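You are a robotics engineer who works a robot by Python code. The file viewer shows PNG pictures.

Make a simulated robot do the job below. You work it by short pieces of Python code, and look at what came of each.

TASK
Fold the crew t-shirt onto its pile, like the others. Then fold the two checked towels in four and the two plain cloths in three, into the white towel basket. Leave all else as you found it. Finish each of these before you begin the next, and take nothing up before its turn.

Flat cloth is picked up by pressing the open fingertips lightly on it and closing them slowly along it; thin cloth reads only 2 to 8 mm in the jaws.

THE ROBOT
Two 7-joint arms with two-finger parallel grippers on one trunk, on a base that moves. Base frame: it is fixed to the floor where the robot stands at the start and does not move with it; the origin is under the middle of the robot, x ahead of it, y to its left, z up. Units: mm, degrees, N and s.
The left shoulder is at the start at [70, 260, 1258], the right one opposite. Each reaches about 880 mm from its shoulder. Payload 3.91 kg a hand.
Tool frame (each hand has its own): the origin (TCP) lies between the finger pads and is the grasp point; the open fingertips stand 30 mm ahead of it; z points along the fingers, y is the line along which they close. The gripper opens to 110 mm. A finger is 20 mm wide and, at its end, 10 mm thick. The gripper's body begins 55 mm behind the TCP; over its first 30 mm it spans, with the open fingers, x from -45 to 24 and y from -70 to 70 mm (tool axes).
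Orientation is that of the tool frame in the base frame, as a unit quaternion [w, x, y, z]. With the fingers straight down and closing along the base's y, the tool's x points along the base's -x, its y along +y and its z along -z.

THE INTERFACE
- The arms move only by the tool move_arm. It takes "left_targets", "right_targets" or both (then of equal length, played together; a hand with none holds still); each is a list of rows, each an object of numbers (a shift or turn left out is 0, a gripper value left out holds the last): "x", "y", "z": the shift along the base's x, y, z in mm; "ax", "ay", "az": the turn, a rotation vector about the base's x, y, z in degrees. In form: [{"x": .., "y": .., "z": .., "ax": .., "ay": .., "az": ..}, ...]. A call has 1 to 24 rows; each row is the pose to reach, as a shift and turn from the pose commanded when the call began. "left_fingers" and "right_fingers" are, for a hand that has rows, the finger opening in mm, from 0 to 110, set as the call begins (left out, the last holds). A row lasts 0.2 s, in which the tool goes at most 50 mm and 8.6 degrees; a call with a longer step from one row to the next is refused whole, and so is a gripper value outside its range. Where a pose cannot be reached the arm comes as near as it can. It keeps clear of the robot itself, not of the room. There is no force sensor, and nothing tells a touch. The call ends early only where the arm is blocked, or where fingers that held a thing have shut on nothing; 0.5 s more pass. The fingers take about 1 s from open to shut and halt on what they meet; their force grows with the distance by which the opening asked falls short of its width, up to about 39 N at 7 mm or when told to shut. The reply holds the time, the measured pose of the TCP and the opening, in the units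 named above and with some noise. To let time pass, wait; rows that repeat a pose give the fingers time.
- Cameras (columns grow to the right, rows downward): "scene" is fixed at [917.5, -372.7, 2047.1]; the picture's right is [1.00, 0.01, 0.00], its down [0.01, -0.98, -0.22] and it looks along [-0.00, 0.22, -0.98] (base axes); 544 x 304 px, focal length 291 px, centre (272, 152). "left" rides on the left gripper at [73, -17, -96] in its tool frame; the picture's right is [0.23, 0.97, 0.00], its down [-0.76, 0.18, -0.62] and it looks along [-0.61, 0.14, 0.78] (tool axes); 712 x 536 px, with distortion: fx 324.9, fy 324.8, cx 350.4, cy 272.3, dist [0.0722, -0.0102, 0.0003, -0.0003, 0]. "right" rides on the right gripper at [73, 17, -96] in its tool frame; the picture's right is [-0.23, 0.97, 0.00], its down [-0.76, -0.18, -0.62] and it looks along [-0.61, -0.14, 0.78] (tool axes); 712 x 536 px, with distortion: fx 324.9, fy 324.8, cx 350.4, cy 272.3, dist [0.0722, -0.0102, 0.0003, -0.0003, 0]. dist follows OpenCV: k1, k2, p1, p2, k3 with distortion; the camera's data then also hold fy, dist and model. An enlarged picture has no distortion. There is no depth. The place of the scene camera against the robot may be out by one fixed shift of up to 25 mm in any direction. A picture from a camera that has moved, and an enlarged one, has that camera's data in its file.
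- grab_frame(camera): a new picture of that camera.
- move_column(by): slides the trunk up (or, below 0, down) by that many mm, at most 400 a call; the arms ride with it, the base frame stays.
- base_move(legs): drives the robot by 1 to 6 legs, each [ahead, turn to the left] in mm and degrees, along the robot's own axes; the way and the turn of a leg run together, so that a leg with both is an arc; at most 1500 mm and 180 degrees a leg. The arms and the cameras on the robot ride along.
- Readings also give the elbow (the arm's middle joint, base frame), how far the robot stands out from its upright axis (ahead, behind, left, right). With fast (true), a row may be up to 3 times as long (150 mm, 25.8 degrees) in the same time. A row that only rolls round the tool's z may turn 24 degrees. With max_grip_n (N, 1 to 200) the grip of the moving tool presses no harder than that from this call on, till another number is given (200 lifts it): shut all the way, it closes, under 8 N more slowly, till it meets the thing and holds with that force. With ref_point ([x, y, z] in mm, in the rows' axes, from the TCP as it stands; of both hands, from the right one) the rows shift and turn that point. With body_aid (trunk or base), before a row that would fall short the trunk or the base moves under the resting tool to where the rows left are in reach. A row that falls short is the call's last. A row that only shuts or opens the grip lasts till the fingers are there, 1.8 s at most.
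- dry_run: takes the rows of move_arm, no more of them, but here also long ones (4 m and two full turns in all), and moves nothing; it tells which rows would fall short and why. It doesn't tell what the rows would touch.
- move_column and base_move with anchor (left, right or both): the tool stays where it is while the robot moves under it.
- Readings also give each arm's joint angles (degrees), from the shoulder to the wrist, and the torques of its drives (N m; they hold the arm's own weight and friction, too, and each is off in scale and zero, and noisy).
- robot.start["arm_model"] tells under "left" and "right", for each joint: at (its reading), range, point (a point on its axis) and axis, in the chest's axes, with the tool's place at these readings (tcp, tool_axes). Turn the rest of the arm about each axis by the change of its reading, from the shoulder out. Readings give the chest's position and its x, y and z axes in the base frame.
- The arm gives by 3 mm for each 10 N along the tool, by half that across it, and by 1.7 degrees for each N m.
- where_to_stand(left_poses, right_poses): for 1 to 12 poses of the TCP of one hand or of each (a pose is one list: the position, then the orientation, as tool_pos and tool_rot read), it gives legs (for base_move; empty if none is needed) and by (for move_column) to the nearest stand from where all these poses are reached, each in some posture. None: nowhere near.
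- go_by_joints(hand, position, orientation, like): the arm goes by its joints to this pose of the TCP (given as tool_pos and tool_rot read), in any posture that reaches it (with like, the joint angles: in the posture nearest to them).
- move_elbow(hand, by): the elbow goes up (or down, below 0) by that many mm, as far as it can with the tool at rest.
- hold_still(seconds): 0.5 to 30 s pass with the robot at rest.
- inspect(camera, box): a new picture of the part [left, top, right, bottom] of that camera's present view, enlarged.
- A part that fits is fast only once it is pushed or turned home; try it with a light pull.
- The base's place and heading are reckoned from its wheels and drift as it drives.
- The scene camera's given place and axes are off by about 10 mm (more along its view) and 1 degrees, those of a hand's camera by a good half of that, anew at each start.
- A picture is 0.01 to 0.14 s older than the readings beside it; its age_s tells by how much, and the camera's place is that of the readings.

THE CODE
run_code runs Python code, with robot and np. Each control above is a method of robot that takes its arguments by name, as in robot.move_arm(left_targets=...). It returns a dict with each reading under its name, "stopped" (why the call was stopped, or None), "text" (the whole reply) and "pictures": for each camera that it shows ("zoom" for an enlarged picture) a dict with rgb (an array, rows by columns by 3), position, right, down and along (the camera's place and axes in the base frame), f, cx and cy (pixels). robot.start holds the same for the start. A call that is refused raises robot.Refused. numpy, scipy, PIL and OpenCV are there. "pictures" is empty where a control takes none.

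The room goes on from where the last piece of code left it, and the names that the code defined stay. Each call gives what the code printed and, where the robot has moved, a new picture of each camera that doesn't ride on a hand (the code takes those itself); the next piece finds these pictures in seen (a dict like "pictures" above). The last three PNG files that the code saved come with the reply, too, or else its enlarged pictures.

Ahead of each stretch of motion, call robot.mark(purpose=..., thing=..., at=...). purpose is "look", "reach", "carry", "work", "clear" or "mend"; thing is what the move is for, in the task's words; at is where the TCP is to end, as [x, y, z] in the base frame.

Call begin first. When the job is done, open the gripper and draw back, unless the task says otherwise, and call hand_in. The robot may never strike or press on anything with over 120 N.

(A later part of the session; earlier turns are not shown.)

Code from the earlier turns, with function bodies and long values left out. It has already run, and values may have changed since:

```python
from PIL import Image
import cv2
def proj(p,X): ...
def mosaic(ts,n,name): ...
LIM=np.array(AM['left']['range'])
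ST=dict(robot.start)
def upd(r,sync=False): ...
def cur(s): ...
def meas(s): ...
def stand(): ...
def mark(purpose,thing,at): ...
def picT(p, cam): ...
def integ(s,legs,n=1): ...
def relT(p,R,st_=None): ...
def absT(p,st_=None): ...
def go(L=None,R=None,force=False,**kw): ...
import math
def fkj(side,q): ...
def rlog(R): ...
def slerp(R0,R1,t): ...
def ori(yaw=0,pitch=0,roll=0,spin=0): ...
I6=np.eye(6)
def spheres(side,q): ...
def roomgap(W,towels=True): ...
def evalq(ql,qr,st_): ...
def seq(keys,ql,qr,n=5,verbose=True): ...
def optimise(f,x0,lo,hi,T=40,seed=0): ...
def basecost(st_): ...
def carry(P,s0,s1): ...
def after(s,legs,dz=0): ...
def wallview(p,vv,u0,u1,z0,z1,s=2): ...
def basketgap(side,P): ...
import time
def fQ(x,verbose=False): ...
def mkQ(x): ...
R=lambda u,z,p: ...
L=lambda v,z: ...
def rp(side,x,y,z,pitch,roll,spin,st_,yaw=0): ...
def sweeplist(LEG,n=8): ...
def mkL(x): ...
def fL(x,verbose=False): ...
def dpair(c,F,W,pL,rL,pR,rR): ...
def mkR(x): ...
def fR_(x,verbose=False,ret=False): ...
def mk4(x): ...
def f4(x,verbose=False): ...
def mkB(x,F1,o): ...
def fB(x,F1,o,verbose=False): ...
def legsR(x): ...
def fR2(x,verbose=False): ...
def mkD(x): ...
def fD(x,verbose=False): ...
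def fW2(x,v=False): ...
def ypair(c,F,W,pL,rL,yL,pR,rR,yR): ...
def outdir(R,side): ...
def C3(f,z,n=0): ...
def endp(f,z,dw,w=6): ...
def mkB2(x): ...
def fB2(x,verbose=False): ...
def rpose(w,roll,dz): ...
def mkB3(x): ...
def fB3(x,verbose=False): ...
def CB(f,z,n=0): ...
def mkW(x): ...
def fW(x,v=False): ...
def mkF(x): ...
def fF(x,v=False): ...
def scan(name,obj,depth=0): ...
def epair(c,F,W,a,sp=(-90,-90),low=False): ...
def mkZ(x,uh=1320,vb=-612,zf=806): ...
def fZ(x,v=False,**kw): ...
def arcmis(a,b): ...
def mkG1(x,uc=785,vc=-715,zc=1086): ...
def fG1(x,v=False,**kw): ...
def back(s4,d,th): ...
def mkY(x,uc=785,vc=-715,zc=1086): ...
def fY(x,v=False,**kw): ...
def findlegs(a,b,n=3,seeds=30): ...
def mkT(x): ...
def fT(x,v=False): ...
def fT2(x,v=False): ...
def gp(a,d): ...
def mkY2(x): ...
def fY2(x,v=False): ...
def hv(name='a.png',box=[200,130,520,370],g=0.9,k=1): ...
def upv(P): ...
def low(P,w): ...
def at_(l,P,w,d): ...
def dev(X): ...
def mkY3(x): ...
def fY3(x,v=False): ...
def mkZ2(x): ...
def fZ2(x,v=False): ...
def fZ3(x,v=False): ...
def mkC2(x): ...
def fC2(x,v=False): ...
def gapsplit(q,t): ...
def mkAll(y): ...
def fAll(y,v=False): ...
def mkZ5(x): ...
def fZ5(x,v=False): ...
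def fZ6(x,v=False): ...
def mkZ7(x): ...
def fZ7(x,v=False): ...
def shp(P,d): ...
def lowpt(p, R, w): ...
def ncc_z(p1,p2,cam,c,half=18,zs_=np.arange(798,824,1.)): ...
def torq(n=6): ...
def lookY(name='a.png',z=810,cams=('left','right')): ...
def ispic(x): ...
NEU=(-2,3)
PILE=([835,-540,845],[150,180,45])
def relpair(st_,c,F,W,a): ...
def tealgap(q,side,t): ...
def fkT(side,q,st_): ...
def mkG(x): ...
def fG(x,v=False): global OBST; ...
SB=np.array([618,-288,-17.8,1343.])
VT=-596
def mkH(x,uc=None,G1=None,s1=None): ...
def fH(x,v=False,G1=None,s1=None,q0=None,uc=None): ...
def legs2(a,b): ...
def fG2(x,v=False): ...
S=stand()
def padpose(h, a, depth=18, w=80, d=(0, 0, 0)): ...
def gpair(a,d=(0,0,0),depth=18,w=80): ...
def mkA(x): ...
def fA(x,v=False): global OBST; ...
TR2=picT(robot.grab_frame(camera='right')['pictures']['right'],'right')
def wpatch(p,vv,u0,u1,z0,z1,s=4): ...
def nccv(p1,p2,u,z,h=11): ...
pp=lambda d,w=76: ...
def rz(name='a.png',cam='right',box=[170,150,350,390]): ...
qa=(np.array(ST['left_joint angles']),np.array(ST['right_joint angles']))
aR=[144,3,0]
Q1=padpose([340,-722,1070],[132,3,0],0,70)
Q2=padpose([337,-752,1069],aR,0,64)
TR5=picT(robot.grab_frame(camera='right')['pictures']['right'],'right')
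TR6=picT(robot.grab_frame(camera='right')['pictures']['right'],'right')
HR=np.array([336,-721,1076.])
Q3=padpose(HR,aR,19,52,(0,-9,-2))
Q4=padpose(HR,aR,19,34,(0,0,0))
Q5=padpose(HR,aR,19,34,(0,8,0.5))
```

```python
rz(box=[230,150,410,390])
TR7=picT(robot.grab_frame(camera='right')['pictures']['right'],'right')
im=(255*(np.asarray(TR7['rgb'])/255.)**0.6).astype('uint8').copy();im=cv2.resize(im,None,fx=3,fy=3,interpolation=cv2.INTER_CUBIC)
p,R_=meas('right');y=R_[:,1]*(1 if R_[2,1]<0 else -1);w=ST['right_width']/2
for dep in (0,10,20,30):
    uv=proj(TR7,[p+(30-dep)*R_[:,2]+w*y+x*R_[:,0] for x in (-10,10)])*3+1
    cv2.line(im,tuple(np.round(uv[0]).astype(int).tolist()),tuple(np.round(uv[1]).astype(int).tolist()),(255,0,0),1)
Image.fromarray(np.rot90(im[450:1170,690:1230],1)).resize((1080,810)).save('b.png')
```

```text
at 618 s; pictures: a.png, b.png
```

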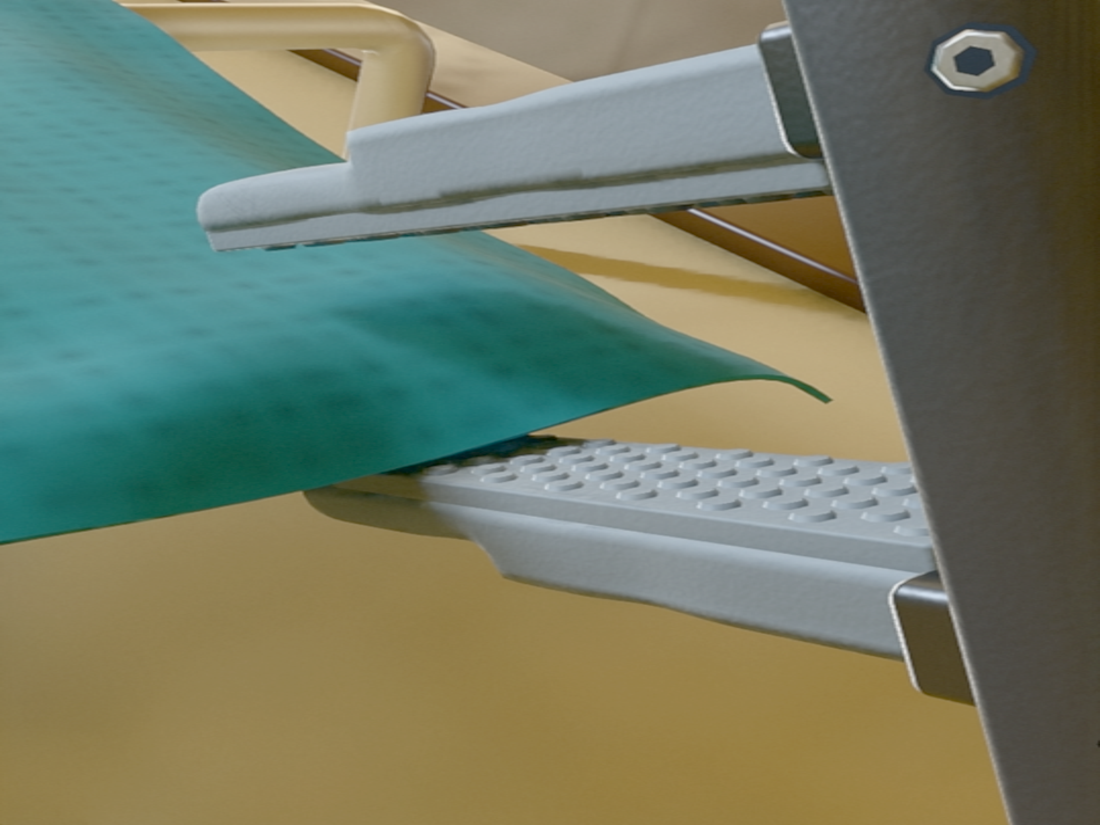

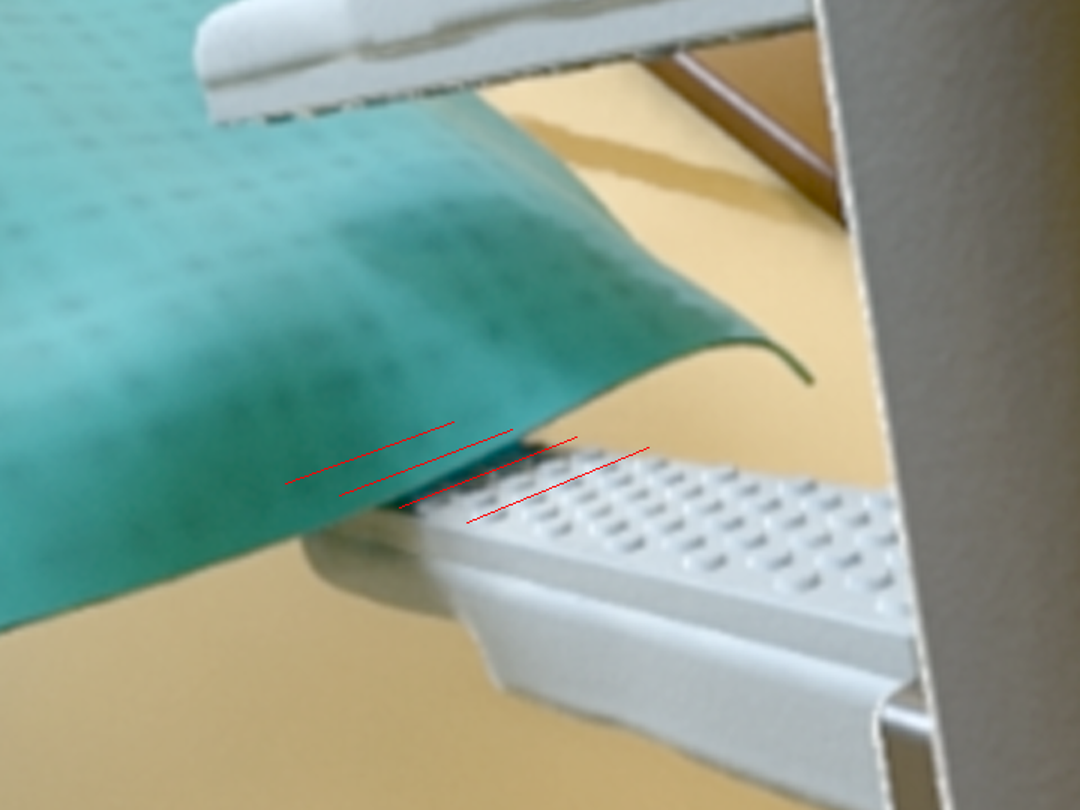

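```python
Q6=padpose(HR,aR,19,17,(0,10,0.5));Q7=padpose(HR,aR,19,2,(0,12,0.5))
r=go(R=[Q6,Q7,Q7],rf=0,step=5,force=True,max_grip_n=25)
hv('b.png',box=[170,130,520,400],g=0.7)
```

```text
l pos [ 526.5 -683.  1075.5] err [-0.9  0.7  0.4] z-axis [ -4 -90  43] w 1.8 q [ 43 -11 -49  42  29  25 -61] elbow [ 568 -216 1056]
r pos [ 334.8 -701.4 1069.7] err [-0.6  0.4  1.5] z-axis [  5 -59  81] w 1.8 q [ 33  -7 -11  43  48  64 104] elbow [ 209 -342 1014]
stand [ 275.8   18.   -65.6 1312.5] t 619.2
at 620 s; pictures: scene, b.png
```

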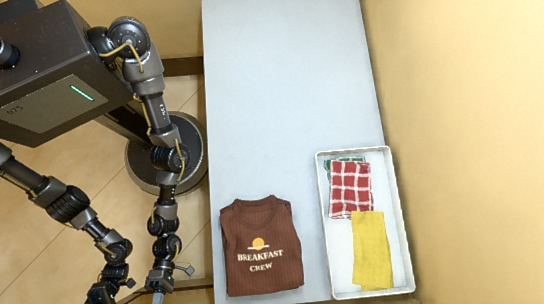

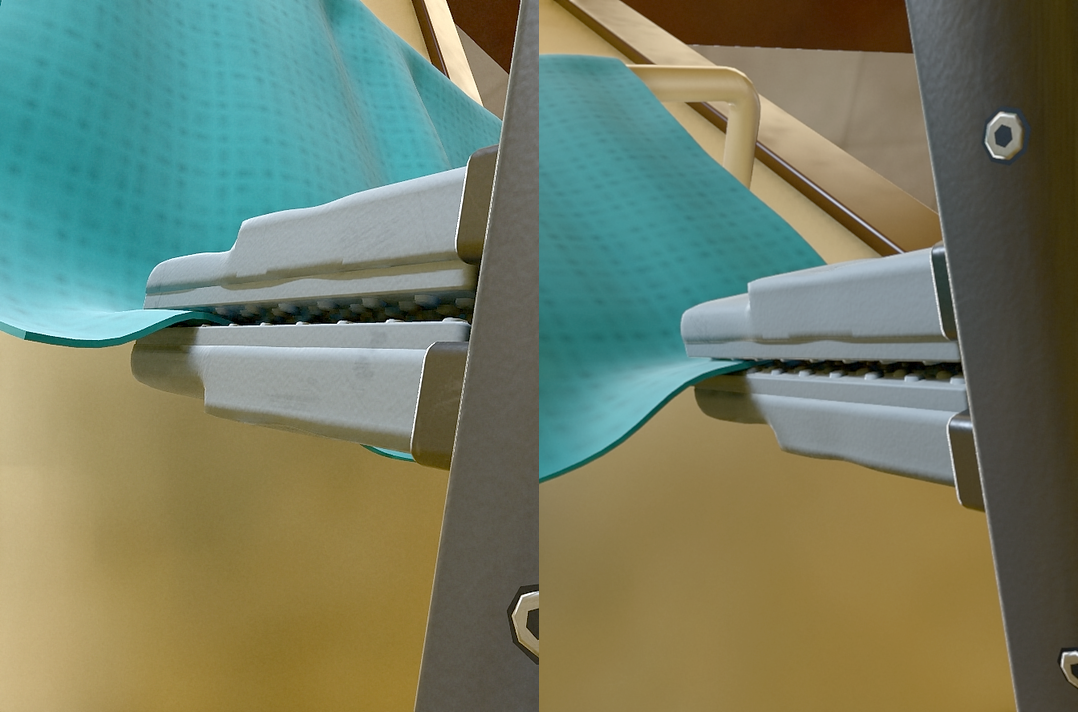

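```python
S=stand();qa=(np.array(ST['left_joint angles']),np.array(ST['right_joint angles']));Cc=(cur('left'),cur('right'));OBST=[PILE];WT=197;uc=432
def mkU(x):
    X=np.array(x[:24]).reshape(4,6);y=x[24:];s2=np.r_[S[:3],1425.];s3=np.r_[S[:3],1343.]
    P1=epair((uc,-660,1150),-90,WT-4,X[0]);P1b=tuple(shp(P,[0,0,s2[3]-S[3]]) for P in P1)
    P2=epair((uc+0.4*y[0],y[11],1440),-90+0.3*y[2],WT,X[1]);P3=epair((uc+y[0],y[1],1615),-90+y[2],WT,X[2])
    C=relpair(s3,y[3:6],y[6],WT,X[3]);C2=tuple(shp(P,[0,0,82]) for P in C)
    LB=[(y[7],y[8]),(y[9],y[10])]
    return LB,[(S,*Cc),(S,*P1),(s2,*P1b),(s2,*P2),(s2,*P3),(s2,*C2)],C
def fU(x,v=False):
    LB,K,C=mkU(x);X=np.array(x[:24]).reshape(4,6);y=x[24:];s3=np.r_[S[:3],1343.];s4=after(s3,LB)
    c,out=seq(K,*qa,n=3,verbose=v);ql,qr=out[-1]
    tr=[np.r_[t,1343] for t in integ(S[:3],LB,4)];a,b=spheres('left',ql),spheres('right',qr)
    g=min(min(roomgap(absT(a,t)),roomgap(absT(b,t))) for t in tr)
    Pl,Pr=[P[0]+30*P[1][:,2] for P in C];cr=relT(Pr+0.25*(Pr-Pl),np.eye(3),s3)[0];vmin=min(absT(cr,t)[1] for t in tr)
    c+=1.5*max(0,50-g)+max(0,-685-vmin)+max(basecost(t) for t in tr)+0.6*np.linalg.norm(s4[:2]-SB[:2])+1.5*abs(s4[2]-SB[2])
    d=dev(X)
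    for q2 in out[1:]: c+=sum(2*max(0,-10-q[1])+max(0,q[3]-118)+0.3*max(0,abs(q[4])-55)+2*max(0,-98-q[5]) for q in q2)
    if v: print('sweep',round(g),round(vmin),'stand',np.round(s4),np.round(d).tolist());print(np.round(X).astype(int).tolist(),np.round(y).tolist())
    w=np.array([.8,.8,1,1])[:,None]
    return c+(w*(0.08*d+0.018*d**2)).sum()+0.03*np.abs(X[3,[0,3]]-70).sum()+0.06*np.abs(X[:,0]-X[:,3]).sum()+0.02*abs(y[5]-1330)+0.01*(y[7]+y[9])+0.05*(abs(ql[2]+70)+abs(qr[2]+15))+0.1*abs(y[2])
l=legs2(S,SB)
xU=np.array([118,-2,0,130,3,0, 115,-2,0,128,3,0, 100,-5,0,125,3,3, 86,0,-3,90,4,2, 20,-595,10, 690,100,1340,8, *l, -635],float)
loU=[30,-30,-30]*8+[-60,-605,-10, 450,-100,1320,-30, 0,-15,0,-15,-660];hiU=[145,30,30]*8+[100,-545,35, 780,250,1500,35, 450,70,450,70,-580]
print(fU(xU,True))
xU=optimise(fU,xU,loU,hiU,T=140);fU(xU,True)
```

```text
[ 276   18  -66 1312] L [ 43 -11 -49  41  29  26 -60] R [ 33  -7 -11  42  48  65 104] {'gap': 63, 'trunk': 28, 'cam': 67, 'room': 77, 'lim': 12, 'j4': 41} err 0 jump 0
[ 276   18  -66 1312] L [ 38   0 -54  71  31  10 -65] R [ 20   4 -35  88  54  21  86] {'gap': 63, 'trunk': 37, 'cam': 85, 'room': 97, 'lim': 16, 'j4': 53} err 0 jump 20
[ 276   18  -66 1425] L [ 38   0 -54  71  31  10 -65] R [ 20   4 -35  88  54  21  86] {'gap': 64, 'trunk': 50, 'cam': 102, 'room': 43, 'lim': 22, 'j4': 70} err 0 jump 0
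[ 276   18  -66 1425] L [ 48   4 -50  98  28 -25 -73] R [ 30   5 -36 114  51  -8  65] {'gap': 65, 'trunk': 56, 'cam': 96, 'room': 61, 'lim': 25, 'j4': 82} err 0 jump 12
[ 276   18  -66 1425] L [ 67  -4 -32 110   8 -73 -71] R [ 52  -2 -30 125  51 -42  52] {'gap': 73, 'trunk': 54, 'cam': 56, 'room': 163, 'lim': 19, 'j4': 105} err 0 jump 17
[ 276   18  -66 1425] L [ 82  38 -85 121  32 -87 -35] R [ 45 -13 -33 104  35 -58  74] {'gap': 76, 'trunk': 27, 'cam': 21, 'room': 160, 'lim': 10, 'j4': 104} err 0 jump 20
sweep 78 -687 stand [ 618. -288.  -18. 1343.] [[0.0, 0.0], [0.0, 0.0], [3.0, 3.0], [1.0, 3.0]]
[[118, -2, 0, 130, 3, 0], [115, -2, 0, 128, 3, 0], [100, -5, 0, 125, 3, 3], [86, 0, -3, 90, 4, 2]] [20.0, -595.0, 10.0, 690.0, 100.0, 1340.0, 8.0, 236.0, 24.0, 236.0, 24.0, -635.0]
41.731903288024306
evals 8668 cost 16.2
[ 276   18  -66 1312] L [ 43 -11 -49  41  29  26 -60] R [ 33  -7 -11  42  48  65 104] {'gap': 63, 'trunk': 28, 'cam': 67, 'room': 77, 'lim': 12, 'j4': 41} err 0 jump 0
[ 276   18  -66 1312] L [ 39   1 -54  75  29   3 -66] R [ 22   4 -33  78  54  36  95] {'gap': 66, 'trunk': 39, 'cam': 78, 'room': 97, 'lim': 17, 'j4': 55} err 0 jump 13
[ 276   18  -66 1425] L [ 39   1 -54  75  29   3 -66] R [ 22   4 -33  78  54  36  95] {'gap': 72, 'trunk': 53, 'cam': 93, 'room': 42, 'lim': 24, 'j4': 74} err 0 jump 0
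[ 276   18  -66 1425] L [ 53   6 -48  98  14 -34 -63] R [ 32   9 -36 110  49  -3  72] {'gap': 75, 'trunk': 60, 'cam': 88, 'room': 55, 'lim': 27, 'j4': 85} err 0 jump 14
[ 276   18  -66 1425] L [ 70   1 -43 107  20 -67 -69] R [ 49   6 -34 118  45 -21  65] {'gap': 74, 'trunk': 64, 'cam': 62, 'room': 139, 'lim': 23, 'j4': 102} err 0 jump 11
[ 276   18  -66 1425] L [ 66  31 -64 118  45 -88 -65] R [ 44 -10 -39 100  36 -47  81] {'gap': 72, 'trunk': 32, 'cam': 37, 'room': 148, 'lim': 13, 'j4': 99} err 0 jump 13
sweep 66 -683 stand [ 619. -288.  -18. 1343.] [[1.0, 3.0], [5.0, 1.0], [1.0, 0.0], [0.0, 2.0]]
[[114, -4, 2, 141, 3, 3], [106, -12, 5, 132, 3, 1], [104, 0, -2, 139, 3, 1], [80, -3, 1, 96, 5, 1]] [10.0, -605.0, 8.0, 700.0, 113.0, 1327.0, 7.0, 236.0, 24.0, 237.0, 24.0, -652.0]
at 620 s; pictures: none, as the robot has not moved
```

```python
def mkU(x):
    X=np.array(x[:24]).reshape(4,6);y=x[24:];s2=np.r_[S[:3],1425.];s3=np.r_[S[:3],1343.]
    P1=epair((uc,-660,1150),-90,WT-4,X[0]);P1b=tuple(shp(P,[0,0,s2[3]-S[3]]) for P in P1)
    P2=epair((uc+0.4*y[0],y[11],1450),-90+0.3*y[2],WT,X[1]);P3=epair((uc+y[0],y[1],1650),-90+y[2],WT,X[2])
    C=relpair(s3,y[3:6],y[6],WT,X[3]);C2=tuple(shp(P,[0,0,82]) for P in C)
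    LB=[(y[7],y[8]),(y[9],y[10])]
    return LB,[(S,*Cc),(S,*P1),(s2,*P1b),(s2,*P2),(s2,*P3),(s2,*C2)],C
BK=[((1355,1235),[70,-3,0,80,3,0]),((1265,1165),[66,-5,0,84,4,-2]),((1165,1110),[58,-10,0,92,4,-3]),((1160,1065),[58,-12,0,95,5,-5])]
def fU2(x,v=False):
    c=fU(x,v);LB,K,C=mkU(x);_,out=seq(K,*qa,n=3,verbose=False);s3=np.r_[S[:3],1343.]
    Kb=[(SB,*(carry(P,s3,SB) for P in C))]+[(SB,*epair((u,VT,z),0,WT,a)) for (u,z),a in BK[:2]]
    c2,o2=seq(Kb,*out[-1],n=4,verbose=v)
    return c+0.7*c2+sum(2*max(0,-8-q[1]) for a in o2 for q in a)
loU[25]=-590;xU[25]=-590
print(fU2(xU,True))
xU=optimise(fU2,xU,loU,hiU,T=150);fU2(xU,True)
```

```text
[ 276   18  -66 1312] L [ 43 -11 -49  41  29  26 -60] R [ 33  -7 -11  42  48  65 104] {'gap': 63, 'trunk': 28, 'cam': 67, 'room': 77, 'lim': 12, 'j4': 41} err 0 jump 0
[ 276   18  -66 1312] L [ 39   1 -54  75  29   3 -66] R [ 22   4 -33  78  54  36  95] {'gap': 66, 'trunk': 39, 'cam': 78, 'room': 97, 'lim': 17, 'j4': 55} err 0 jump 13
[ 276   18  -66 1425] L [ 39   1 -54  75  29   3 -66] R [ 22   4 -33  78  54  36  95] {'gap': 72, 'trunk': 53, 'cam': 93, 'room': 42, 'lim': 24, 'j4': 74} err 0 jump 0
[ 276   18  -66 1425] L [ 54   6 -48  98  14 -35 -63] R [ 32   8 -36 110  49  -4  71] {'gap': 75, 'trunk': 60, 'cam': 87, 'room': 57, 'lim': 27, 'j4': 85} err 0 jump 14
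[ 276   18  -66 1425] L [ 73   0 -39 108  12 -71 -65] R [ 53   4 -33 120  46 -26  60] {'gap': 74, 'trunk': 63, 'cam': 55, 'room': 156, 'lim': 22, 'j4': 103} err 0 jump 13
[ 276   18  -66 1425] L [ 62  31 -56 118  28 -87 -55] R [ 44 -10 -39 100  36 -47  80] {'gap': 72, 'trunk': 32, 'cam': 32, 'room': 148, 'lim': 12, 'j4': 99} err 0 jump 13
sweep 66 -683 stand [ 619. -288.  -18. 1343.] [[1.0, 3.0], [5.0, 1.0], [1.0, 0.0], [0.0, 2.0]]
[[114, -4, 2, 141, 3, 3], [106, -12, 5, 132, 3, 1], [104, 0, -2, 139, 3, 1], [80, -3, 1, 96, 5, 1]] [10.0, -590.0, 8.0, 700.0, 113.0, 1327.0, 7.0, 236.0, 24.0, 237.0, 24.0, -652.0]
[ 618 -288  -18 1343] L [ 62  31 -56 118  28 -87 -55] R [ 44 -10 -39 100  36 -47  80] {'gap': 73, 'trunk': 32, 'cam': 32, 'room': 66, 'lim': 12, 'j4': 99} err 0 jump 0
[ 618 -288  -18 1343] L [ 73   1 -75  77  25 -90 -35] R [ 48   6  -5  81 -32 -42 117] {'gap': 70, 'trunk': 45, 'cam': 16, 'room': 10, 'lim': 18, 'j4': 77} err 0 jump 20
[ 618 -288  -18 1343] L [  71    3  -89   92   31 -101  -25] R [ 29   9  -2 100 -29 -38 116] {'gap': 71, 'trunk': 64, 'cam': 0, 'room': 11, 'lim': 13, 'j4': 81} err 0 jump 5
69.90972741583951
evals 3357 cost 51.3
[ 276   18  -66 1312] L [ 43 -11 -49  41  29  26 -60] R [ 33  -7 -11  42  48  65 104] {'gap': 63, 'trunk': 28, 'cam': 67, 'room': 77, 'lim': 12, 'j4': 41} err 0 jump 0
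[ 276   18  -66 1312] L [ 38   1 -55  75  30   2 -67] R [ 22   3 -33  78  54  36  94] {'gap': 64, 'trunk': 39, 'cam': 78, 'room': 97, 'lim': 17, 'j4': 55} err 0 jump 14
[ 276   18  -66 1425] L [ 38   1 -55  75  30   2 -67] R [ 22   3 -33  78  54  36  94] {'gap': 67, 'trunk': 53, 'cam': 93, 'room': 42, 'lim': 24, 'j4': 75} err 0 jump 0
[ 276   18  -66 1425] L [ 52   4 -49  98  21 -32 -70] R [ 32  10 -37 111  48  -4  69] {'gap': 72, 'trunk': 58, 'cam': 91, 'room': 58, 'lim': 26, 'j4': 85} err 0 jump 14
[ 276   18  -66 1425] L [ 70  -1 -41 108  25 -61 -77] R [ 52  10 -34 118  41 -20  67] {'gap': 80, 'trunk': 60, 'cam': 71, 'room': 153, 'lim': 21, 'j4': 103} err 0 jump 10
[ 276   18  -66 1425] L [ 62  27 -59 117  60 -86 -86] R [ 45 -10 -34 102  28 -59  85] {'gap': 80, 'trunk': 34, 'cam': 54, 'room': 142, 'lim': 13, 'j4': 101} err 0 jump 15
sweep 65 -685 stand [ 618. -288.  -18. 1343.] [[1.0, 2.0], [3.0, 3.0], [1.0, 3.0], [2.0, 6.0]]
[[114, -4, 3, 140, 2, 2], [110, -10, 6, 134, 8, -3], [112, 0, -3, 145, 7, -1], [80, -5, 1, 88, 6, 3]] [11.0, -590.0, 8.0, 701.0, 113.0, 1320.0, 7.0, 236.0, 24.0, 237.0, 24.0, -646.0]
[ 618 -288  -18 1343] L [ 62  27 -59 117  60 -86 -86] R [ 45 -10 -34 102  28 -59  85] {'gap': 85, 'trunk': 34, 'cam': 54, 'room': 65, 'lim': 13, 'j4': 101} err 0 jump 0
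[ 618 -288  -18 1343] L [ 71  -3 -76  72  55 -87 -62] R [ 48  -2   6  81 -33 -46 106] {'gap': 70, 'trunk': 38, 'cam': 32, 'room': 17, 'lim': 14, 'j4': 71} err 0 jump 21
[ 618 -288  -18 1343] L [  77   -1 -102   86   68 -105  -49] R [ 29  -1  10  99 -37 -41 107] {'gap': 71, 'trunk': 55, 'cam': 7, 'room': 17, 'lim': 10, 'j4': 75} err 0 jump 6
at 620 s; pictures: none, as the robot has not moved
```

```python
xU=np.array([114,-4,2,138,3,3, 106,-8,4,132,3,1, 104,0,-2,139,3,1, 80,-3,1,96,5,1, 10,-590,8, 700,113,1327,7, 236,24,237,24,-650],float)
fU(xU,True)
LB,K,C=mkU(xU);OBST=[PILE]
mark('carry','teal plain cloth',[1215,-693,845])
r=go(L=[K[1][1]],R=[K[1][2]],step=22,force=True)
hv('b.png',box=[100,60,600,420],g=0.7)
```

```text
[ 276   18  -66 1312] L [ 43 -11 -49  41  29  26 -60] R [ 33  -7 -11  42  48  65 104] {'gap': 63, 'trunk': 28, 'cam': 67, 'room': 77, 'lim': 12, 'j4': 41} err 0 jump 0
[ 276   18  -66 1312] L [ 39   2 -55  75  29   3 -66] R [ 21   5 -34  81  53  32  93] {'gap': 66, 'trunk': 39, 'cam': 80, 'room': 97, 'lim': 17, 'j4': 55} err 0 jump 15
[ 276   18  -66 1425] L [ 39   2 -55  75  29   3 -66] R [ 21   5 -34  81  53  32  93] {'gap': 73, 'trunk': 53, 'cam': 96, 'room': 42, 'lim': 24, 'j4': 75} err 0 jump 0
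[ 276   18  -66 1425] L [ 53   5 -48  98  17 -37 -66] R [ 32   8 -36 111  49  -5  70] {'gap': 74, 'trunk': 60, 'cam': 86, 'room': 58, 'lim': 26, 'j4': 86} err 0 jump 14
[ 276   18  -66 1425] L [ 73  -2 -38 107  16 -72 -70] R [ 53   4 -33 120  45 -26  61] {'gap': 75, 'trunk': 61, 'cam': 57, 'room': 157, 'lim': 21, 'j4': 104} err 0 jump 12
[ 276   18  -66 1425] L [ 63  30 -57 118  33 -88 -60] R [ 44  -9 -39 100  34 -47  82] {'gap': 73, 'trunk': 33, 'cam': 34, 'room': 147, 'lim': 13, 'j4': 100} err 0 jump 13
sweep 65 -682 stand [ 619. -287.  -18. 1343.] [[1.0, 3.0], [2.0, 1.0], [0.0, 1.0], [0.0, 3.0]]
[[114, -4, 2, 138, 3, 3], [106, -8, 4, 132, 3, 1], [104, 0, -2, 139, 3, 1], [80, -3, 1, 96, 5, 1]] [10.0, -590.0, 8.0, 700.0, 113.0, 1327.0, 7.0, 236.0, 24.0, 237.0, 24.0, -650.0]
l pos [ 528.6 -631.9 1138.4] err [-1.   0.7  0.6] z-axis [ -3 -91  41] w 1.8 q [ 38   1 -54  76  29   2 -67] elbow [ 630 -172 1026]
r pos [ 332.3 -639.5 1129. ] err [-0.5  0.6  1.3] z-axis [  9 -67  74] w 2.1 q [ 21   6 -34  82  53  31  93] elbow [ 118 -306  969]
stand [ 275.7   18.1  -65.6 1312.6] t 621.5
at 621 s; pictures: scene, b.png
```

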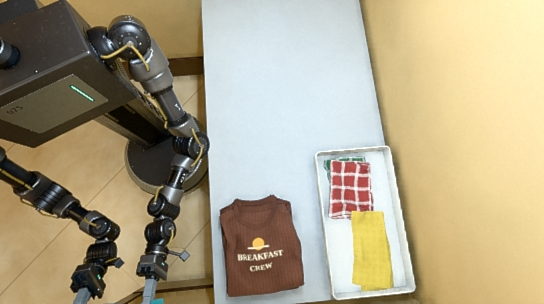

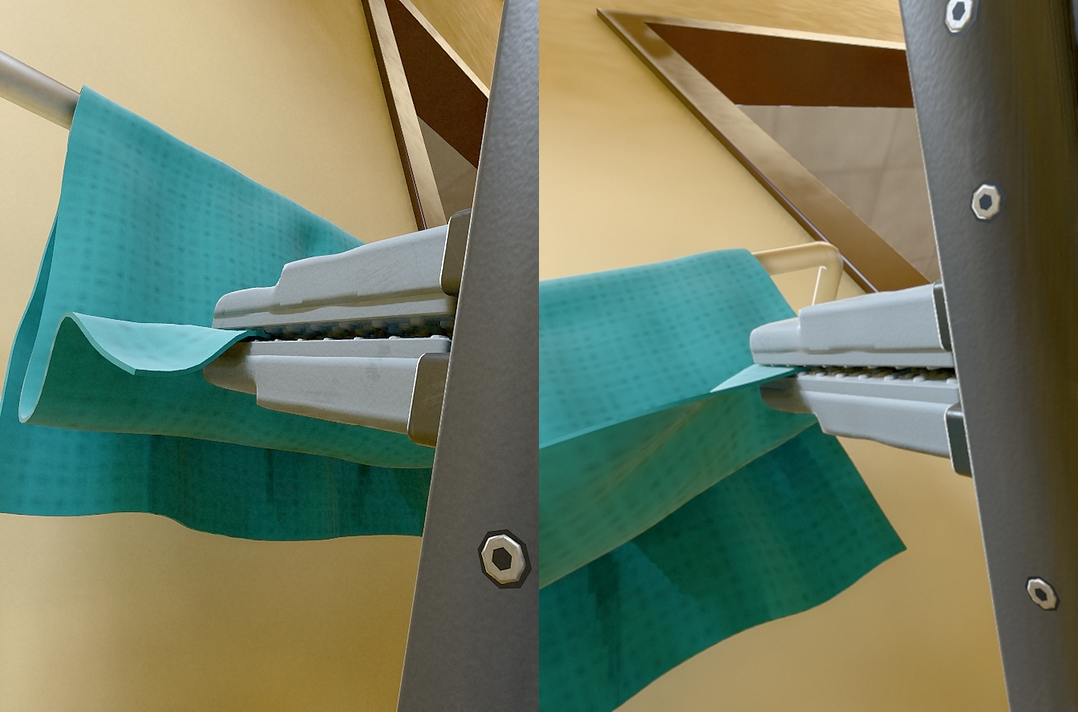

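```python
upd(robot.move_column(by=112),True);print(stand(),ST['left_width'],ST['right_width'])
r=go(L=[K[3][1],K[4][1]],R=[K[3][2],K[4][2]],step=32,force=True)
hv('b.png',box=[0,0,712,536],g=0.7)
```

```text
[ 275.8   18.   -65.6 1424.8] 1.8 2.1
l pos [ 536.2 -547.2 1643.9] err [-0.3  0.1  1.2] z-axis [ 10 -96  24] w 1.8 q [ 74  -1 -39 107  16 -72 -69] elbow [ 672 -286 1342]
r pos [ 339.4 -585.  1628.2] err [-0.5 -0.5  0.8] z-axis [ 15 -64  75] w 2.1 q [ 53   4 -32 120  45 -27  61] elbow [ 190 -447 1217]
stand [ 275.7   18.1  -65.6 1424.8] t 627.2
at 628 s; pictures: scene, b.png
```

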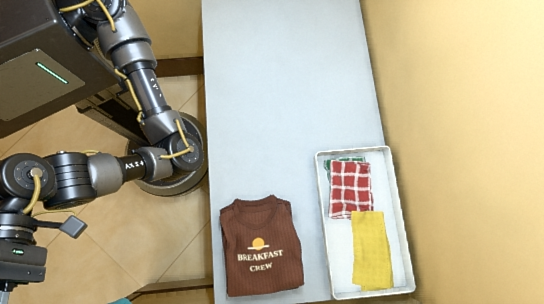

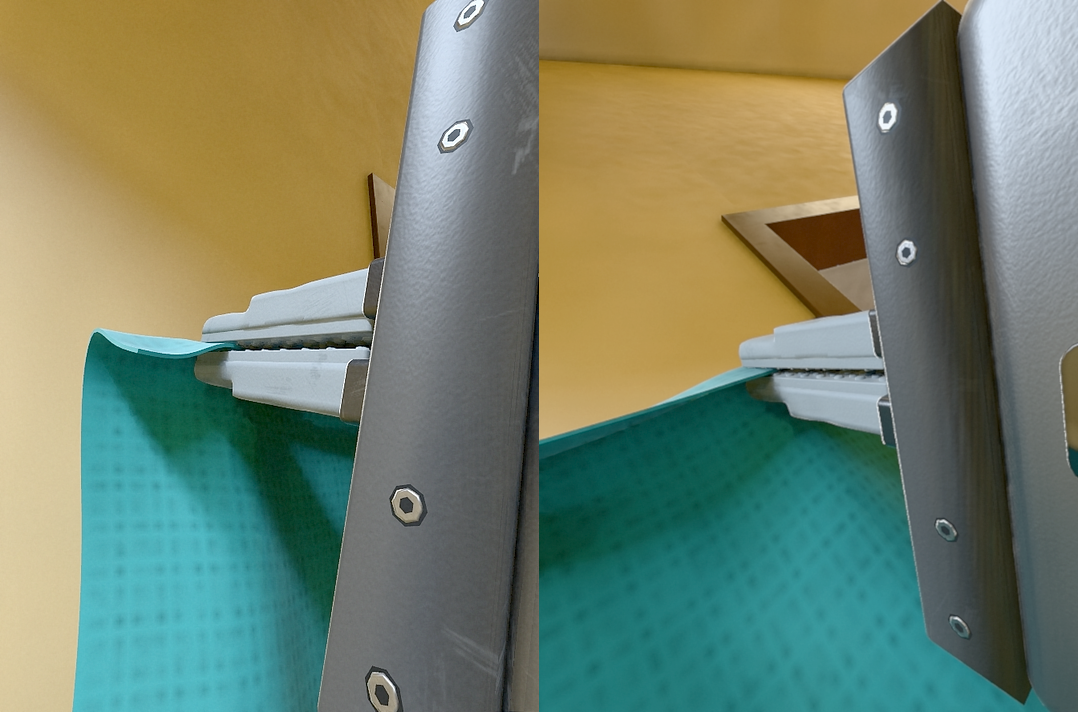

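```python
S=stand();qa=(np.array(ST['left_joint angles']),np.array(ST['right_joint angles']));Cc=(cur('left'),cur('right'));WT=199;VT=-592
LB=[(236,24),(237,24)];s3=np.r_[S[:3],1343.];s4=after(s3,LB);print(s4)
BP=[(1350,1285),(1350,1195),(1260,1165),(1168,1112),(1165,1068)]
def mkV(x):
    X=np.array(x[:36]).reshape(6,6);y=x[36:]
    C=relpair(s3,y[0:3],y[3],WT,X[0]);C2=tuple(shp(P,[0,0,S[3]-1343]) for P in C)
    return [(S,*Cc),(S,*C2)],[(s4,*(carry(P,s3,s4) for P in C))]+[(s4,*epair((u,VT,z),0,WT,a)) for (u,z),a in zip(BP,X[1:])],C
def fV(x,v=False):
    Ka,Kb,C=mkV(x);X=np.array(x[:36]).reshape(6,6);y=x[36:]
    c,out=seq(Ka,*qa,n=5,verbose=v);ql,qr=out[-1]
    tr=[np.r_[t,1343] for t in integ(S[:3],LB,4)];a,b=spheres('left',ql),spheres('right',qr)
    g=min(min(roomgap(absT(a,t)),roomgap(absT(b,t))) for t in tr)
    Pl,Pr=[P[0]+30*P[1][:,2] for P in C];cr=relT(Pr+0.25*(Pr-Pl),np.eye(3),s3)[0];vmin=min(absT(cr,t)[1] for t in tr)
    c+=1.5*max(0,50-g)+max(0,-690-vmin)
    c2,o2=seq(Kb,ql,qr,n=3,verbose=v);d=dev(X)
    for q2 in out[1:]+o2[1:]: c+=sum(2*max(0,-8-q[1])+max(0,q[3]-118)+0.3*max(0,abs(q[4])-50)+2*max(0,-101-q[5]) for q in q2)
    if v: print('sweep',round(g),round(vmin),np.round(d).tolist());print(np.round(X).astype(int).tolist(),np.round(y).tolist())
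    w=np.array([1,1.5,2,1.5,1,1])[:,None]
    return c+c2+(w*(0.08*d+0.018*d**2)).sum()+0.03*np.abs(X[:,[0,3]]-50).sum()+0.05*np.abs(X[:,0]-X[:,3]).sum()+0.02*abs(y[2]-1330)
xV=np.array([80,-3,1,96,5,1, 72,-3,0,80,3,-3, 70,-3,0,78,3,-3, 66,-5,0,82,4,-4, 58,-9,0,92,5,-6, 58,-11,0,95,5,-6, 700,113,1330,7],float)
loV=[30,-30,-30]*12+[500,-50,1325,-20];hiV=[125,30,30]*12+[780,250,1450,35]
print(fV(xV,True))
xV=optimise(fV,xV,loV,hiV,T=160);fV(xV,True)
```

```text
[ 619.3 -286.7  -17.6 1343. ]
[ 276   18  -66 1425] L [ 73  -1 -39 107  16 -72 -69] R [ 53   4 -32 120  45 -26  61] {'gap': 75, 'trunk': 61, 'cam': 56, 'room': 193, 'lim': 21, 'j4': 107} err 0 jump 0
[ 276   18  -66 1425] L [ 62  30 -55 118  31 -88 -60] R [ 44 -10 -38 100  34 -47  81] {'gap': 74, 'trunk': 33, 'cam': 34, 'room': 149, 'lim': 13, 'j4': 100} err 0 jump 8
[ 619 -287  -18 1343] L [ 62  30 -55 118  31 -88 -60] R [ 44 -10 -38 100  34 -47  81] {'gap': 77, 'trunk': 33, 'cam': 34, 'room': 64, 'lim': 13, 'j4': 100} err 0 jump 0
[ 619 -287  -18 1343] L [ 77   1 -74  80  28 -93 -39] R [ 51   1   1  85 -31 -53 113] {'gap': 66, 'trunk': 47, 'cam': 15, 'room': 0, 'lim': 19, 'j4': 79} err 0 jump 24
[ 619 -287  -18 1343] L [ 71   2 -80  77  30 -89 -34] R [ 43   2  -2  83 -25 -45 108] {'gap': 67, 'trunk': 63, 'cam': 16, 'room': 5, 'lim': 23, 'j4': 77} err 0 jump 2
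[ 619 -287  -18 1343] L [  73    3  -91   93   35 -102  -27] R [ 28   4   2 102 -31 -44 113] {'gap': 69, 'trunk': 65, 'cam': 0, 'room': 20, 'lim': 12, 'j4': 82} err 0 jump 7
[ 619 -287  -18 1343] L [  70    2  -98  104   37 -110  -20] R [  9   4   6 112 -26 -26 106] {'gap': 73, 'trunk': 63, 'cam': -12, 'room': 25, 'lim': 4, 'j4': 96} err 0 jump 7
[ 619 -287  -18 1343] L [  67    3 -103  103   38 -105  -16] R [  5   3   6 105 -23 -13 100] {'gap': 81, 'trunk': 63, 'cam': -10, 'room': 23, 'lim': 6, 'j4': 102} err 0 jump 4
sweep 65 -683 [[0.0, 3.0], [1.0, 3.0], [1.0, 3.0], [3.0, 3.0], [7.0, 4.0], [9.0, 4.0]]
[[80, -3, 1, 96, 5, 1], [72, -3, 0, 80, 3, -3], [70, -3, 0, 78, 3, -3], [66, -5, 0, 82, 4, -4], [58, -9, 0, 92, 5, -6], [58, -11, 0, 95, 5, -6]] [700.0, 113.0, 1330.0, 7.0]
276.35508440785503
evals 6064 cost 46.3
[ 276   18  -66 1425] L [ 73  -1 -39 107  16 -72 -69] R [ 53   4 -32 120  45 -26  61] {'gap': 75, 'trunk': 61, 'cam': 56, 'room': 193, 'lim': 21, 'j4': 107} err 0 jump 0
[ 276   18  -66 1425] L [  68   26  -59  120   30 -101  -56] R [ 42  -3 -34 112  25 -61  88] {'gap': 76, 'trunk': 47, 'cam': 16, 'room': 153, 'lim': 14, 'j4': 111} err 0 jump 14
[ 619 -287  -18 1343] L [  68   26  -59  120   30 -101  -56] R [ 42  -3 -34 112  25 -61  88] {'gap': 83, 'trunk': 47, 'cam': 16, 'room': 86, 'lim': 14, 'j4': 112} err 0 jump 0
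[ 619 -287  -18 1343] L [ 73   0 -65  79  27 -93 -45] R [ 43   7 -18  85   1 -22 108] {'gap': 62, 'trunk': 56, 'cam': 13, 'room': 48, 'lim': 14, 'j4': 79} err 0 jump 16
[ 619 -287  -18 1343] L [ 72   2 -85  76  33 -89 -34] R [ 42  11 -17  83 -16 -31 118] {'gap': 63, 'trunk': 62, 'cam': 18, 'room': 35, 'lim': 23, 'j4': 76} err 0 jump 6
[ 619 -287  -18 1343] L [ 65   4 -77  95  32 -99 -40] R [ 27  16 -14 100 -13 -28 118] {'gap': 73, 'trunk': 65, 'cam': 9, 'room': 35, 'lim': 16, 'j4': 83} err 0 jump 7
[ 619 -287  -18 1343] L [  56    6  -77  110   34 -101  -43] R [ 10  21 -11 111  -9 -19 116] {'gap': 95, 'trunk': 66, 'cam': 8, 'room': 36, 'lim': 14, 'j4': 100} err 0 jump 5
[ 619 -287  -18 1343] L [  50    4  -74  105   37 -101  -42] R [ 12  21 -13 114 -13 -41 121] {'gap': 90, 'trunk': 59, 'cam': 8, 'room': 35, 'lim': 14, 'j4': 104} err 0 jump 7
sweep 67 -689 [[2.0, 8.0], [3.0, 8.0], [2.0, 2.0], [9.0, 2.0], [19.0, 1.0], [15.0, 6.0]]
[[73, 0, 0, 91, 3, 8], [66, -6, 2, 103, -7, 2], [72, 3, -5, 86, -1, 2], [60, -3, -7, 91, 7, -6], [52, -9, -14, 94, 4, -3], [44, -14, -3, 77, 5, -8]] [673.0, 71.0, 1327.0, 6.0]
at 628 s; pictures: none, as the robot has not moved
```

```python
def ikx(side,p,R,q0,it=25,lam=0.02):
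    q=np.array(q0,float)
    for k in range(it+1):
        pp,RRr,P_,A_=fkj(side,q);w=rlog(R@RRr.T);e=np.concatenate([(p-pp)/1000,0.3*w])
        if e@e<2e-10 or k==it: break
        D=(pp-P_)/1000
        J=np.array([A_[:,1]*D[:,2]-A_[:,2]*D[:,1],A_[:,2]*D[:,0]-A_[:,0]*D[:,2],A_[:,0]*D[:,1]-A_[:,1]*D[:,0],.3*A_[:,0],.3*A_[:,1],.3*A_[:,2]])
        dq=J.T@np.linalg.solve(J@J.T+lam**2*I6,e);dq*=min(1,0.15/np.abs(dq).max())
        q=np.clip(q+np.degrees(dq),LIM[:,0],LIM[:,1])
    return q,float(np.linalg.norm(p-pp)),math.degrees(math.sqrt(w@w))
def seqr(keys,ql,qr,n=3,room=36):
    out=[(ql,qr)];res=[]
    for pv,k in zip(keys[:-1],keys[1:]):
        for j in range(1,n+1):
            t=j/n;s_=np.array(pv[0],float)*(1-t)+np.array(k[0],float)*t;q0=np.r_[ql,qr]
            ql,e1,a1=ikx('left',*relT(pv[1][0]*(1-t)+k[1][0]*t,slerp(pv[1][1],k[1][1],t),s_),ql)
            qr,e2,a2=ikx('right',*relT(pv[2][0]*(1-t)+k[2][0]*t,slerp(pv[2][1],k[2][1],t),s_),qr)
            w=evalq(ql,qr,s_)
            res+=[e1+5*a1,e2+5*a2,.4*max(0,52-w['gap']),.6*max(0,27-w['trunk']),.8*max(0,11-w['cam']),.5*max(0,room-w['room']),max(0,10-w['lim']),.5*max(0,40-w['j4']),.15*max(0,np.abs(np.r_[ql,qr]-q0).max()-20)]
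            for q in (ql,qr): res+=[.6*max(0,-9-q[1]),.4*max(0,q[3]-118),.2*max(0,abs(q[4])-50),.8*max(0,-101-q[5])]
        out.append((ql,qr))
    return res,out
def devv(X):
    o=[]
    for a in np.array(X).reshape(-1,6):
        for i in (0,1):
            p,r,y=a[3*i:3*i+3];e=(ori(y,p,r-NEU[i],0))[:,1];o+=[57.3*e[0],57.3*e[2]]
    return np.array(o).reshape(-1,4)
def lsq(f,x0,steps,T=120,mu=1.0):
    x=np.array(x0,float);r=np.array(f(x));t0=time.time();it=0
    while time.time()-t0<T:
        J=np.array([(np.array(f(x+np.eye(len(x))[i]*steps[i]))-r) for i in range(len(x))]).T;ok=False
        for k in range(8):
            d=-np.linalg.solve(J.T@J+mu*0.01*np.eye(len(x)),J.T@r);y=x+d*steps;ry=np.array(f(y))
            if ry@ry<r@r: ok=True;break
            mu*=4
        if not ok: break
        gain=r@r-ry@ry;x,r=y,ry;mu=max(mu/4,0.02);it+=1
        if gain<0.02: break
    print('iters',it,'cost',round(r@r,1));return x
BP=[(1350,VT,1285),(1350,VT,1195),(1260,VT,1165),(1168,VT,1112),(1165,VT,1068),(1268,VT-3,1055),(1345,VT-4,938),(1285,VT-3,915),(1228,VT-2,822)]
def mkW(x):
    X=np.array(x[:60]).reshape(10,6);y=x[60:];s4=np.r_[y[4:7],1343.]
    C=relpair(s3,y[0:3],y[3],WT,X[0]);C2=tuple(shp(P,[0,0,S[3]-1343]) for P in C)
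    return [(S,*Cc),(S,*C2)],[(s4,*(carry(P,s3,s4) for P in C))]+[(s4,*epair(c,0,WT,a,low=(i==8))) for i,(c,a) in enumerate(zip(BP,X[1:]))],C,s4
def rW(x,v=False):
    Ka,Kb,C,s4=mkW(x);X=np.array(x[:60]).reshape(10,6);y=x[60:]
    res,out=seqr(Ka,*qa,n=5);ql,qr=out[-1]
    l=[(np.linalg.norm(s4[:2]-S[:2])*1.03/2,(s4[2]-S[2])/2)]*2
    tr=[np.r_[t,1343] for t in integ(S[:3],l,3)];a,b=spheres('left',ql),spheres('right',qr)
    g=min(min(roomgap(absT(a,t)),roomgap(absT(b,t))) for t in tr)
    Pl,Pr=[P[0]+30*P[1][:,2] for P in C];cr=relT(Pr+0.25*(Pr-Pl),np.eye(3),s3)[0];vmin=min(absT(cr,t)[1] for t in tr)
    res+=[.5*max(0,52-g),.4*max(0,-688-vmin),max(0,1328-y[2]),.01*(y[2]-1328),.5*basecost(s4),.05*arcmis(S,s4)]
    r2,o2=seqr(Kb,ql,qr,n=3);res+=r2
    w=np.array([.15,.25,.3,.25,.2,.2,.2,.2,.2,.25])[:,None];res+=list((w*devv(X)).ravel())
    pt=np.array([70,65,65,65,65,65,55,50,42,32])[:,None];res+=list((np.array([.02]*9+[.12])[:,None]*(X[:,[0,3]]-pt)).ravel())+list(.04*(X[:,0]-X[:,3]))
    gb=[min(basketgap('left',k[1]),basketgap('right',k[2])) for k in Kb[-3:]];res+=[max(0,14-a) for a in gb]
    res+=[.05*max(0,o[0][4]+10) for o in o2[2:6]]
    if v:
        seq(Ka,*qa,n=5);seq(Kb,ql,qr,n=3);print('sweep',round(g),round(vmin),'basket',np.round(gb),np.round(dev(X)).tolist());print(np.round(X).astype(int).tolist(),np.round(y).tolist())
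    return res
xW=np.array([85,-3,1,96,5,1, 85,-3,0,90,3,0, 76,-3,0,85,3,0, 68,-5,0,88,4,-4, 60,-9,0,94,5,-4, 58,-11,0,95,5,-6, 52,-3,0,78,5,-5, 45,-2,0,62,3,-1, 38,-2,0,55,3,-2, 30,-2,0,27,2,-2, 700,100,1330,7, 600,-285,-15],float)
stW=np.r_[np.full(60,0.7),3,3,3,.7,2,2,.4]
xW=lsq(rW,xW,stW,T=200);_=rW(xW,True)
```

```text
iters 14 cost 35.7
[ 276   18  -66 1425] L [ 73  -1 -39 107  16 -72 -69] R [ 53   4 -32 120  45 -26  61] {'gap': 75, 'trunk': 61, 'cam': 56, 'room': 193, 'lim': 21, 'j4': 107} err 0 jump 0
[ 276   18  -66 1425] L [ 82  33 -81 119  36 -98 -42] R [ 47 -10 -27 102  14 -61  91] {'gap': 70, 'trunk': 36, 'cam': 11, 'room': 158, 'lim': 13, 'j4': 102} err 0 jump 17
[ 576 -290  -15 1343] L [ 82  33 -81 119  36 -98 -42] R [ 47 -10 -27 102  14 -61  91] {'gap': 76, 'trunk': 36, 'cam': 11, 'room': 97, 'lim': 13, 'j4': 101} err 0 jump 0
[ 576 -290  -15 1343] L [  89   -1 -114   67   30  -82   -6] R [ 47   3  -5  72 -15 -11 103] {'gap': 73, 'trunk': 44, 'cam': 10, 'room': 35, 'lim': 16, 'j4': 67} err 0 jump 22
[ 576 -290  -15 1343] L [ 70  -3 -65  65   4 -81 -24] R [ 46   5  -6  73 -21 -31 108] {'gap': 71, 'trunk': 54, 'cam': 27, 'room': 35, 'lim': 20, 'j4': 65} err 0 jump 17
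[ 576 -290  -15 1343] L [ 70   3 -83  86  12 -92 -15] R [ 30   8  -3  94 -22 -33 110] {'gap': 73, 'trunk': 59, 'cam': 11, 'room': 35, 'lim': 22, 'j4': 73} err 0 jump 8
[ 576 -290  -15 1343] L [ 52   4 -67 103   9 -94 -27] R [ 17  12   0 111 -27 -41 118] {'gap': 82, 'trunk': 62, 'cam': 10, 'room': 35, 'lim': 21, 'j4': 92} err 0 jump 6
[ 576 -290  -15 1343] L [ 53   5 -75  99  11 -93 -20] R [ 15  12  -1 107 -26 -39 116] {'gap': 90, 'trunk': 63, 'cam': 10, 'room': 35, 'lim': 21, 'j4': 98} err 0 jump 2
[ 576 -290  -15 1343] L [  70   -2 -107   70   18  -86    3] R [ 29   8  -5  84 -21 -32 108] {'gap': 67, 'trunk': 53, 'cam': 13, 'room': 36, 'lim': 20, 'j4': 70} err 0 jump 12
[ 576 -290  -15 1343] L [ 59  -7 -80  39   0 -50  -2] R [ 47   4 -10  38 -19 -22 100] {'gap': 73, 'trunk': 41, 'cam': 35, 'room': 36, 'lim': 16, 'j4': 38} err 0 jump 20
[ 576 -290  -15 1343] L [ 56  -9 -67  44 -12 -65  -2] R [ 40   6  -9  56 -24 -45 107] {'gap': 64, 'trunk': 36, 'cam': 47, 'room': 36, 'lim': 14, 'j4': 41} err 0 jump 8
[ 576 -290  -15 1343] L [ 48  -9 -66  42 -13 -60  -1] R [ 38   6 -10  51 -26 -51 107] {'gap': 67, 'trunk': 32, 'cam': 49, 'room': 35, 'lim': 13, 'j4': 42} err 0 jump 2
sweep 82 -688 basket [60. 56. 23.] [[1.0, 1.0], [2.0, 1.0], [0.0, 1.0], [4.0, 2.0], [16.0, 3.0], [12.0, 3.0], [0.0, 2.0], [7.0, 1.0], [0.0, 2.0], [2.0, 2.0]]
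[[81, -3, 0, 88, 4, 0], [99, -3, -1, 105, 2, 0], [64, -2, -1, 84, 3, -1], [69, -4, -2, 87, 5, -4], [55, -12, -7, 80, 3, -3], [54, -11, -4, 77, 3, -3], [76, -2, 0, 76, 3, -2], [57, -8, -1, 60, 2, 1], [43, -2, 0, 47, 1, 0], [35, -4, 0, 33, 1, 0]] [698.0, 99.0, 1347.0, 14.0, 576.0, -290.0, -15.0]
at 628 s; pictures: none, as the robot has not moved
```

```python
CH1=S[3];DZ=57
BP=[(1350,VT,1285),(1350,VT,1195),(1262,VT,1165),(1172,VT,1123),(1268,VT-3,1055),(1345,VT-4,938),(1285,VT-3,915),(1228,VT-2,822)]
def mkW(x):
    X=np.array(x[:54]).reshape(9,6);y=x[54:];s4=np.r_[y[4:7],CH1];s5=s4-[0,0,0,DZ]
    C=relpair(S,y[0:3],y[3],WT,X[0]);E=[epair(c,0,WT,a,low=(i==7)) for i,(c,a) in enumerate(zip(BP,X[1:]))]
    return [(S,*Cc),(S,*C)],[(s4,*(carry(P,S,s4) for P in C))]+[(s4,*e) for e in E[:4]]+[(s5,*(shp(P,[0,0,-DZ]) for P in E[3]))]+[(s5,*e) for e in E[4:]],C,s4
def rW(x,v=False):
    Ka,Kb,C,s4=mkW(x);X=np.array(x[:54]).reshape(9,6);y=x[54:]
    res,out=seqr(Ka,*qa,n=5);ql,qr=out[-1]
    l=[(np.linalg.norm(s4[:2]-S[:2])*1.03/2,(s4[2]-S[2])/2)]*2
    tr=[np.r_[t,CH1] for t in integ(S[:3],l,3)];a,b=spheres('left',ql),spheres('right',qr)
    g=min(min(roomgap(absT(a,t)),roomgap(absT(b,t))) for t in tr)
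    Pl,Pr=[P[0]+30*P[1][:,2] for P in C];cr=relT(Pr+0.25*(Pr-Pl),np.eye(3),S)[0];vmin=min(absT(cr,t)[1] for t in tr)
    res+=[.5*max(0,52-g),.4*max(0,-688-vmin),max(0,1328-y[2]),.01*(y[2]-1328),.5*basecost(s4),.05*arcmis(S,s4)]
    r2,o2=seqr(Kb,ql,qr,n=3);res+=r2
    w=np.array([.15,.25,.3,.25,.22,.2,.2,.2,.25])[:,None];res+=list((w*devv(X)).ravel())
    pt=np.array([70,65,65,65,65,55,50,42,32])[:,None];res+=list((np.array([.02]*8+[.12])[:,None]*(X[:,[0,3]]-pt)).ravel())+list(.04*(X[:,0]-X[:,3]))+list(.05*np.diff(X[:,[0,3]],axis=0).ravel())
    gb=[min(basketgap('left',k[1]),basketgap('right',k[2])) for k in Kb[-3:]];res+=[max(0,14-a) for a in gb]
    if v:
        seq(Ka,*qa,n=5);seq(Kb,ql,qr,n=3);print('sweep',round(g),round(vmin),'basket',np.round(gb),np.round(dev(X)).tolist());print(np.round(X).astype(int).tolist(),np.round(y).tolist())
    return res
xW0=xW.copy()
xW=np.array([78,-3,1,88,4,1, 74,-3,0,85,3,0, 70,-3,0,84,3,0, 66,-4,0,84,4,-3, 60,-8,-2,82,4,-3, 60,-3,0,76,3,-2, 52,-5,0,60,2,1, 43,-2,0,47,1,0, 35,-3,0,33,1,0, 700,100,1335,10, 595,-290,-15],float)
stW=np.r_[np.full(54,0.7),3,3,3,.7,2,2,.4]
xW=lsq(rW,xW,stW,T=200);_=rW(xW,True)
```

```text
iters 26 cost 36.6
[ 276   18  -66 1425] L [ 73  -1 -39 107  16 -72 -69] R [ 53   4 -32 120  45 -26  61] {'gap': 75, 'trunk': 61, 'cam': 56, 'room': 193, 'lim': 21, 'j4': 107} err 0 jump 0
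[ 276   18  -66 1425] L [  64   23  -54  118   28 -100  -60] R [ 42 -11 -29 109  33 -66  74] {'gap': 75, 'trunk': 32, 'cam': 20, 'room': 136, 'lim': 12, 'j4': 108} err 0 jump 12
[ 643 -310  -10 1425] L [  64   23  -54  118   28 -100  -60] R [ 42 -11 -29 109  33 -66  74] {'gap': 80, 'trunk': 32, 'cam': 20, 'room': 71, 'lim': 12, 'j4': 108} err 0 jump 0
[ 643 -310  -10 1425] L [  80   -4 -102   78   23  -88  -10] R [ 37  -7  12 101 -11 -64  83] {'gap': 54, 'trunk': 36, 'cam': 10, 'room': 42, 'lim': 13, 'j4': 77} err 0 jump 25
[ 643 -310  -10 1425] L [ 70  -4 -97  72  21 -83 -11] R [ 28  -9  24  91 -31 -33  86] {'gap': 58, 'trunk': 39, 'cam': 18, 'room': 35, 'lim': 13, 'j4': 71} err 0 jump 10
[ 643 -310  -10 1425] L [ 63  -1 -89  90  19 -91 -16] R [ 16  -7  28 105 -43 -31  97] {'gap': 72, 'trunk': 36, 'cam': 12, 'room': 35, 'lim': 14, 'j4': 78} err 0 jump 6
[ 643 -310  -10 1425] L [  79   -8 -130  100   29  -99   17] R [  3  -7  32 116 -49 -29 104] {'gap': 87, 'trunk': 37, 'cam': 10, 'room': 35, 'lim': 14, 'j4': 94} err 0 jump 14
[ 643 -310  -10 1368] L [  79   -8 -130  100   29  -99   17] R [  3  -7  32 116 -49 -29 104] {'gap': 97, 'trunk': 41, 'cam': 10, 'room': 39, 'lim': 14, 'j4': 99} err 0 jump 0
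[ 643 -310  -10 1368] L [  68   -7 -112   78   23  -91    2] R [ 19  -5  25 102 -43 -50 100] {'gap': 72, 'trunk': 42, 'cam': 10, 'room': 35, 'lim': 16, 'j4': 77} err 0 jump 8
[ 643 -310  -10 1368] L [ 54 -10 -91  47  10 -58  -2] R [ 28  -2  18  70 -24 -43  84] {'gap': 75, 'trunk': 32, 'cam': 27, 'room': 41, 'lim': 13, 'j4': 47} err 0 jump 12
[ 643 -310  -10 1368] L [ 50  -9 -86  56   5 -70  -4] R [ 23  -3  19  80 -28 -58  88] {'gap': 73, 'trunk': 31, 'cam': 41, 'room': 43, 'lim': 13, 'j4': 50} err 0 jump 5
[ 643 -310  -10 1368] L [ 41 -10 -76  53  -2 -64  -5] R [ 18  -1  17  76 -25 -61  88] {'gap': 75, 'trunk': 28, 'cam': 43, 'room': 44, 'lim': 13, 'j4': 52} err 0 jump 3
sweep 53 -689 basket [63. 55. 19.] [[1.0, 4.0], [1.0, 9.0], [0.0, 3.0], [6.0, 0.0], [14.0, 1.0], [1.0, 1.0], [4.0, 0.0], [1.0, 0.0], [3.0, 0.0]]
[[71, 0, -3, 84, 4, 3], [83, -3, 0, 74, -8, 2], [74, -2, 0, 87, 2, -1], [62, -7, 0, 87, 5, -2], [73, -24, 8, 83, 2, 0], [73, -3, 0, 69, 2, 0], [59, -7, 0, 57, 3, 0], [51, -1, -2, 47, 3, 0], [38, -5, 0, 35, 3, 0]] [683.0, 69.0, 1396.0, 8.0, 643.0, -310.0, -10.0]
at 628 s; pictures: none, as the robot has not moved
```

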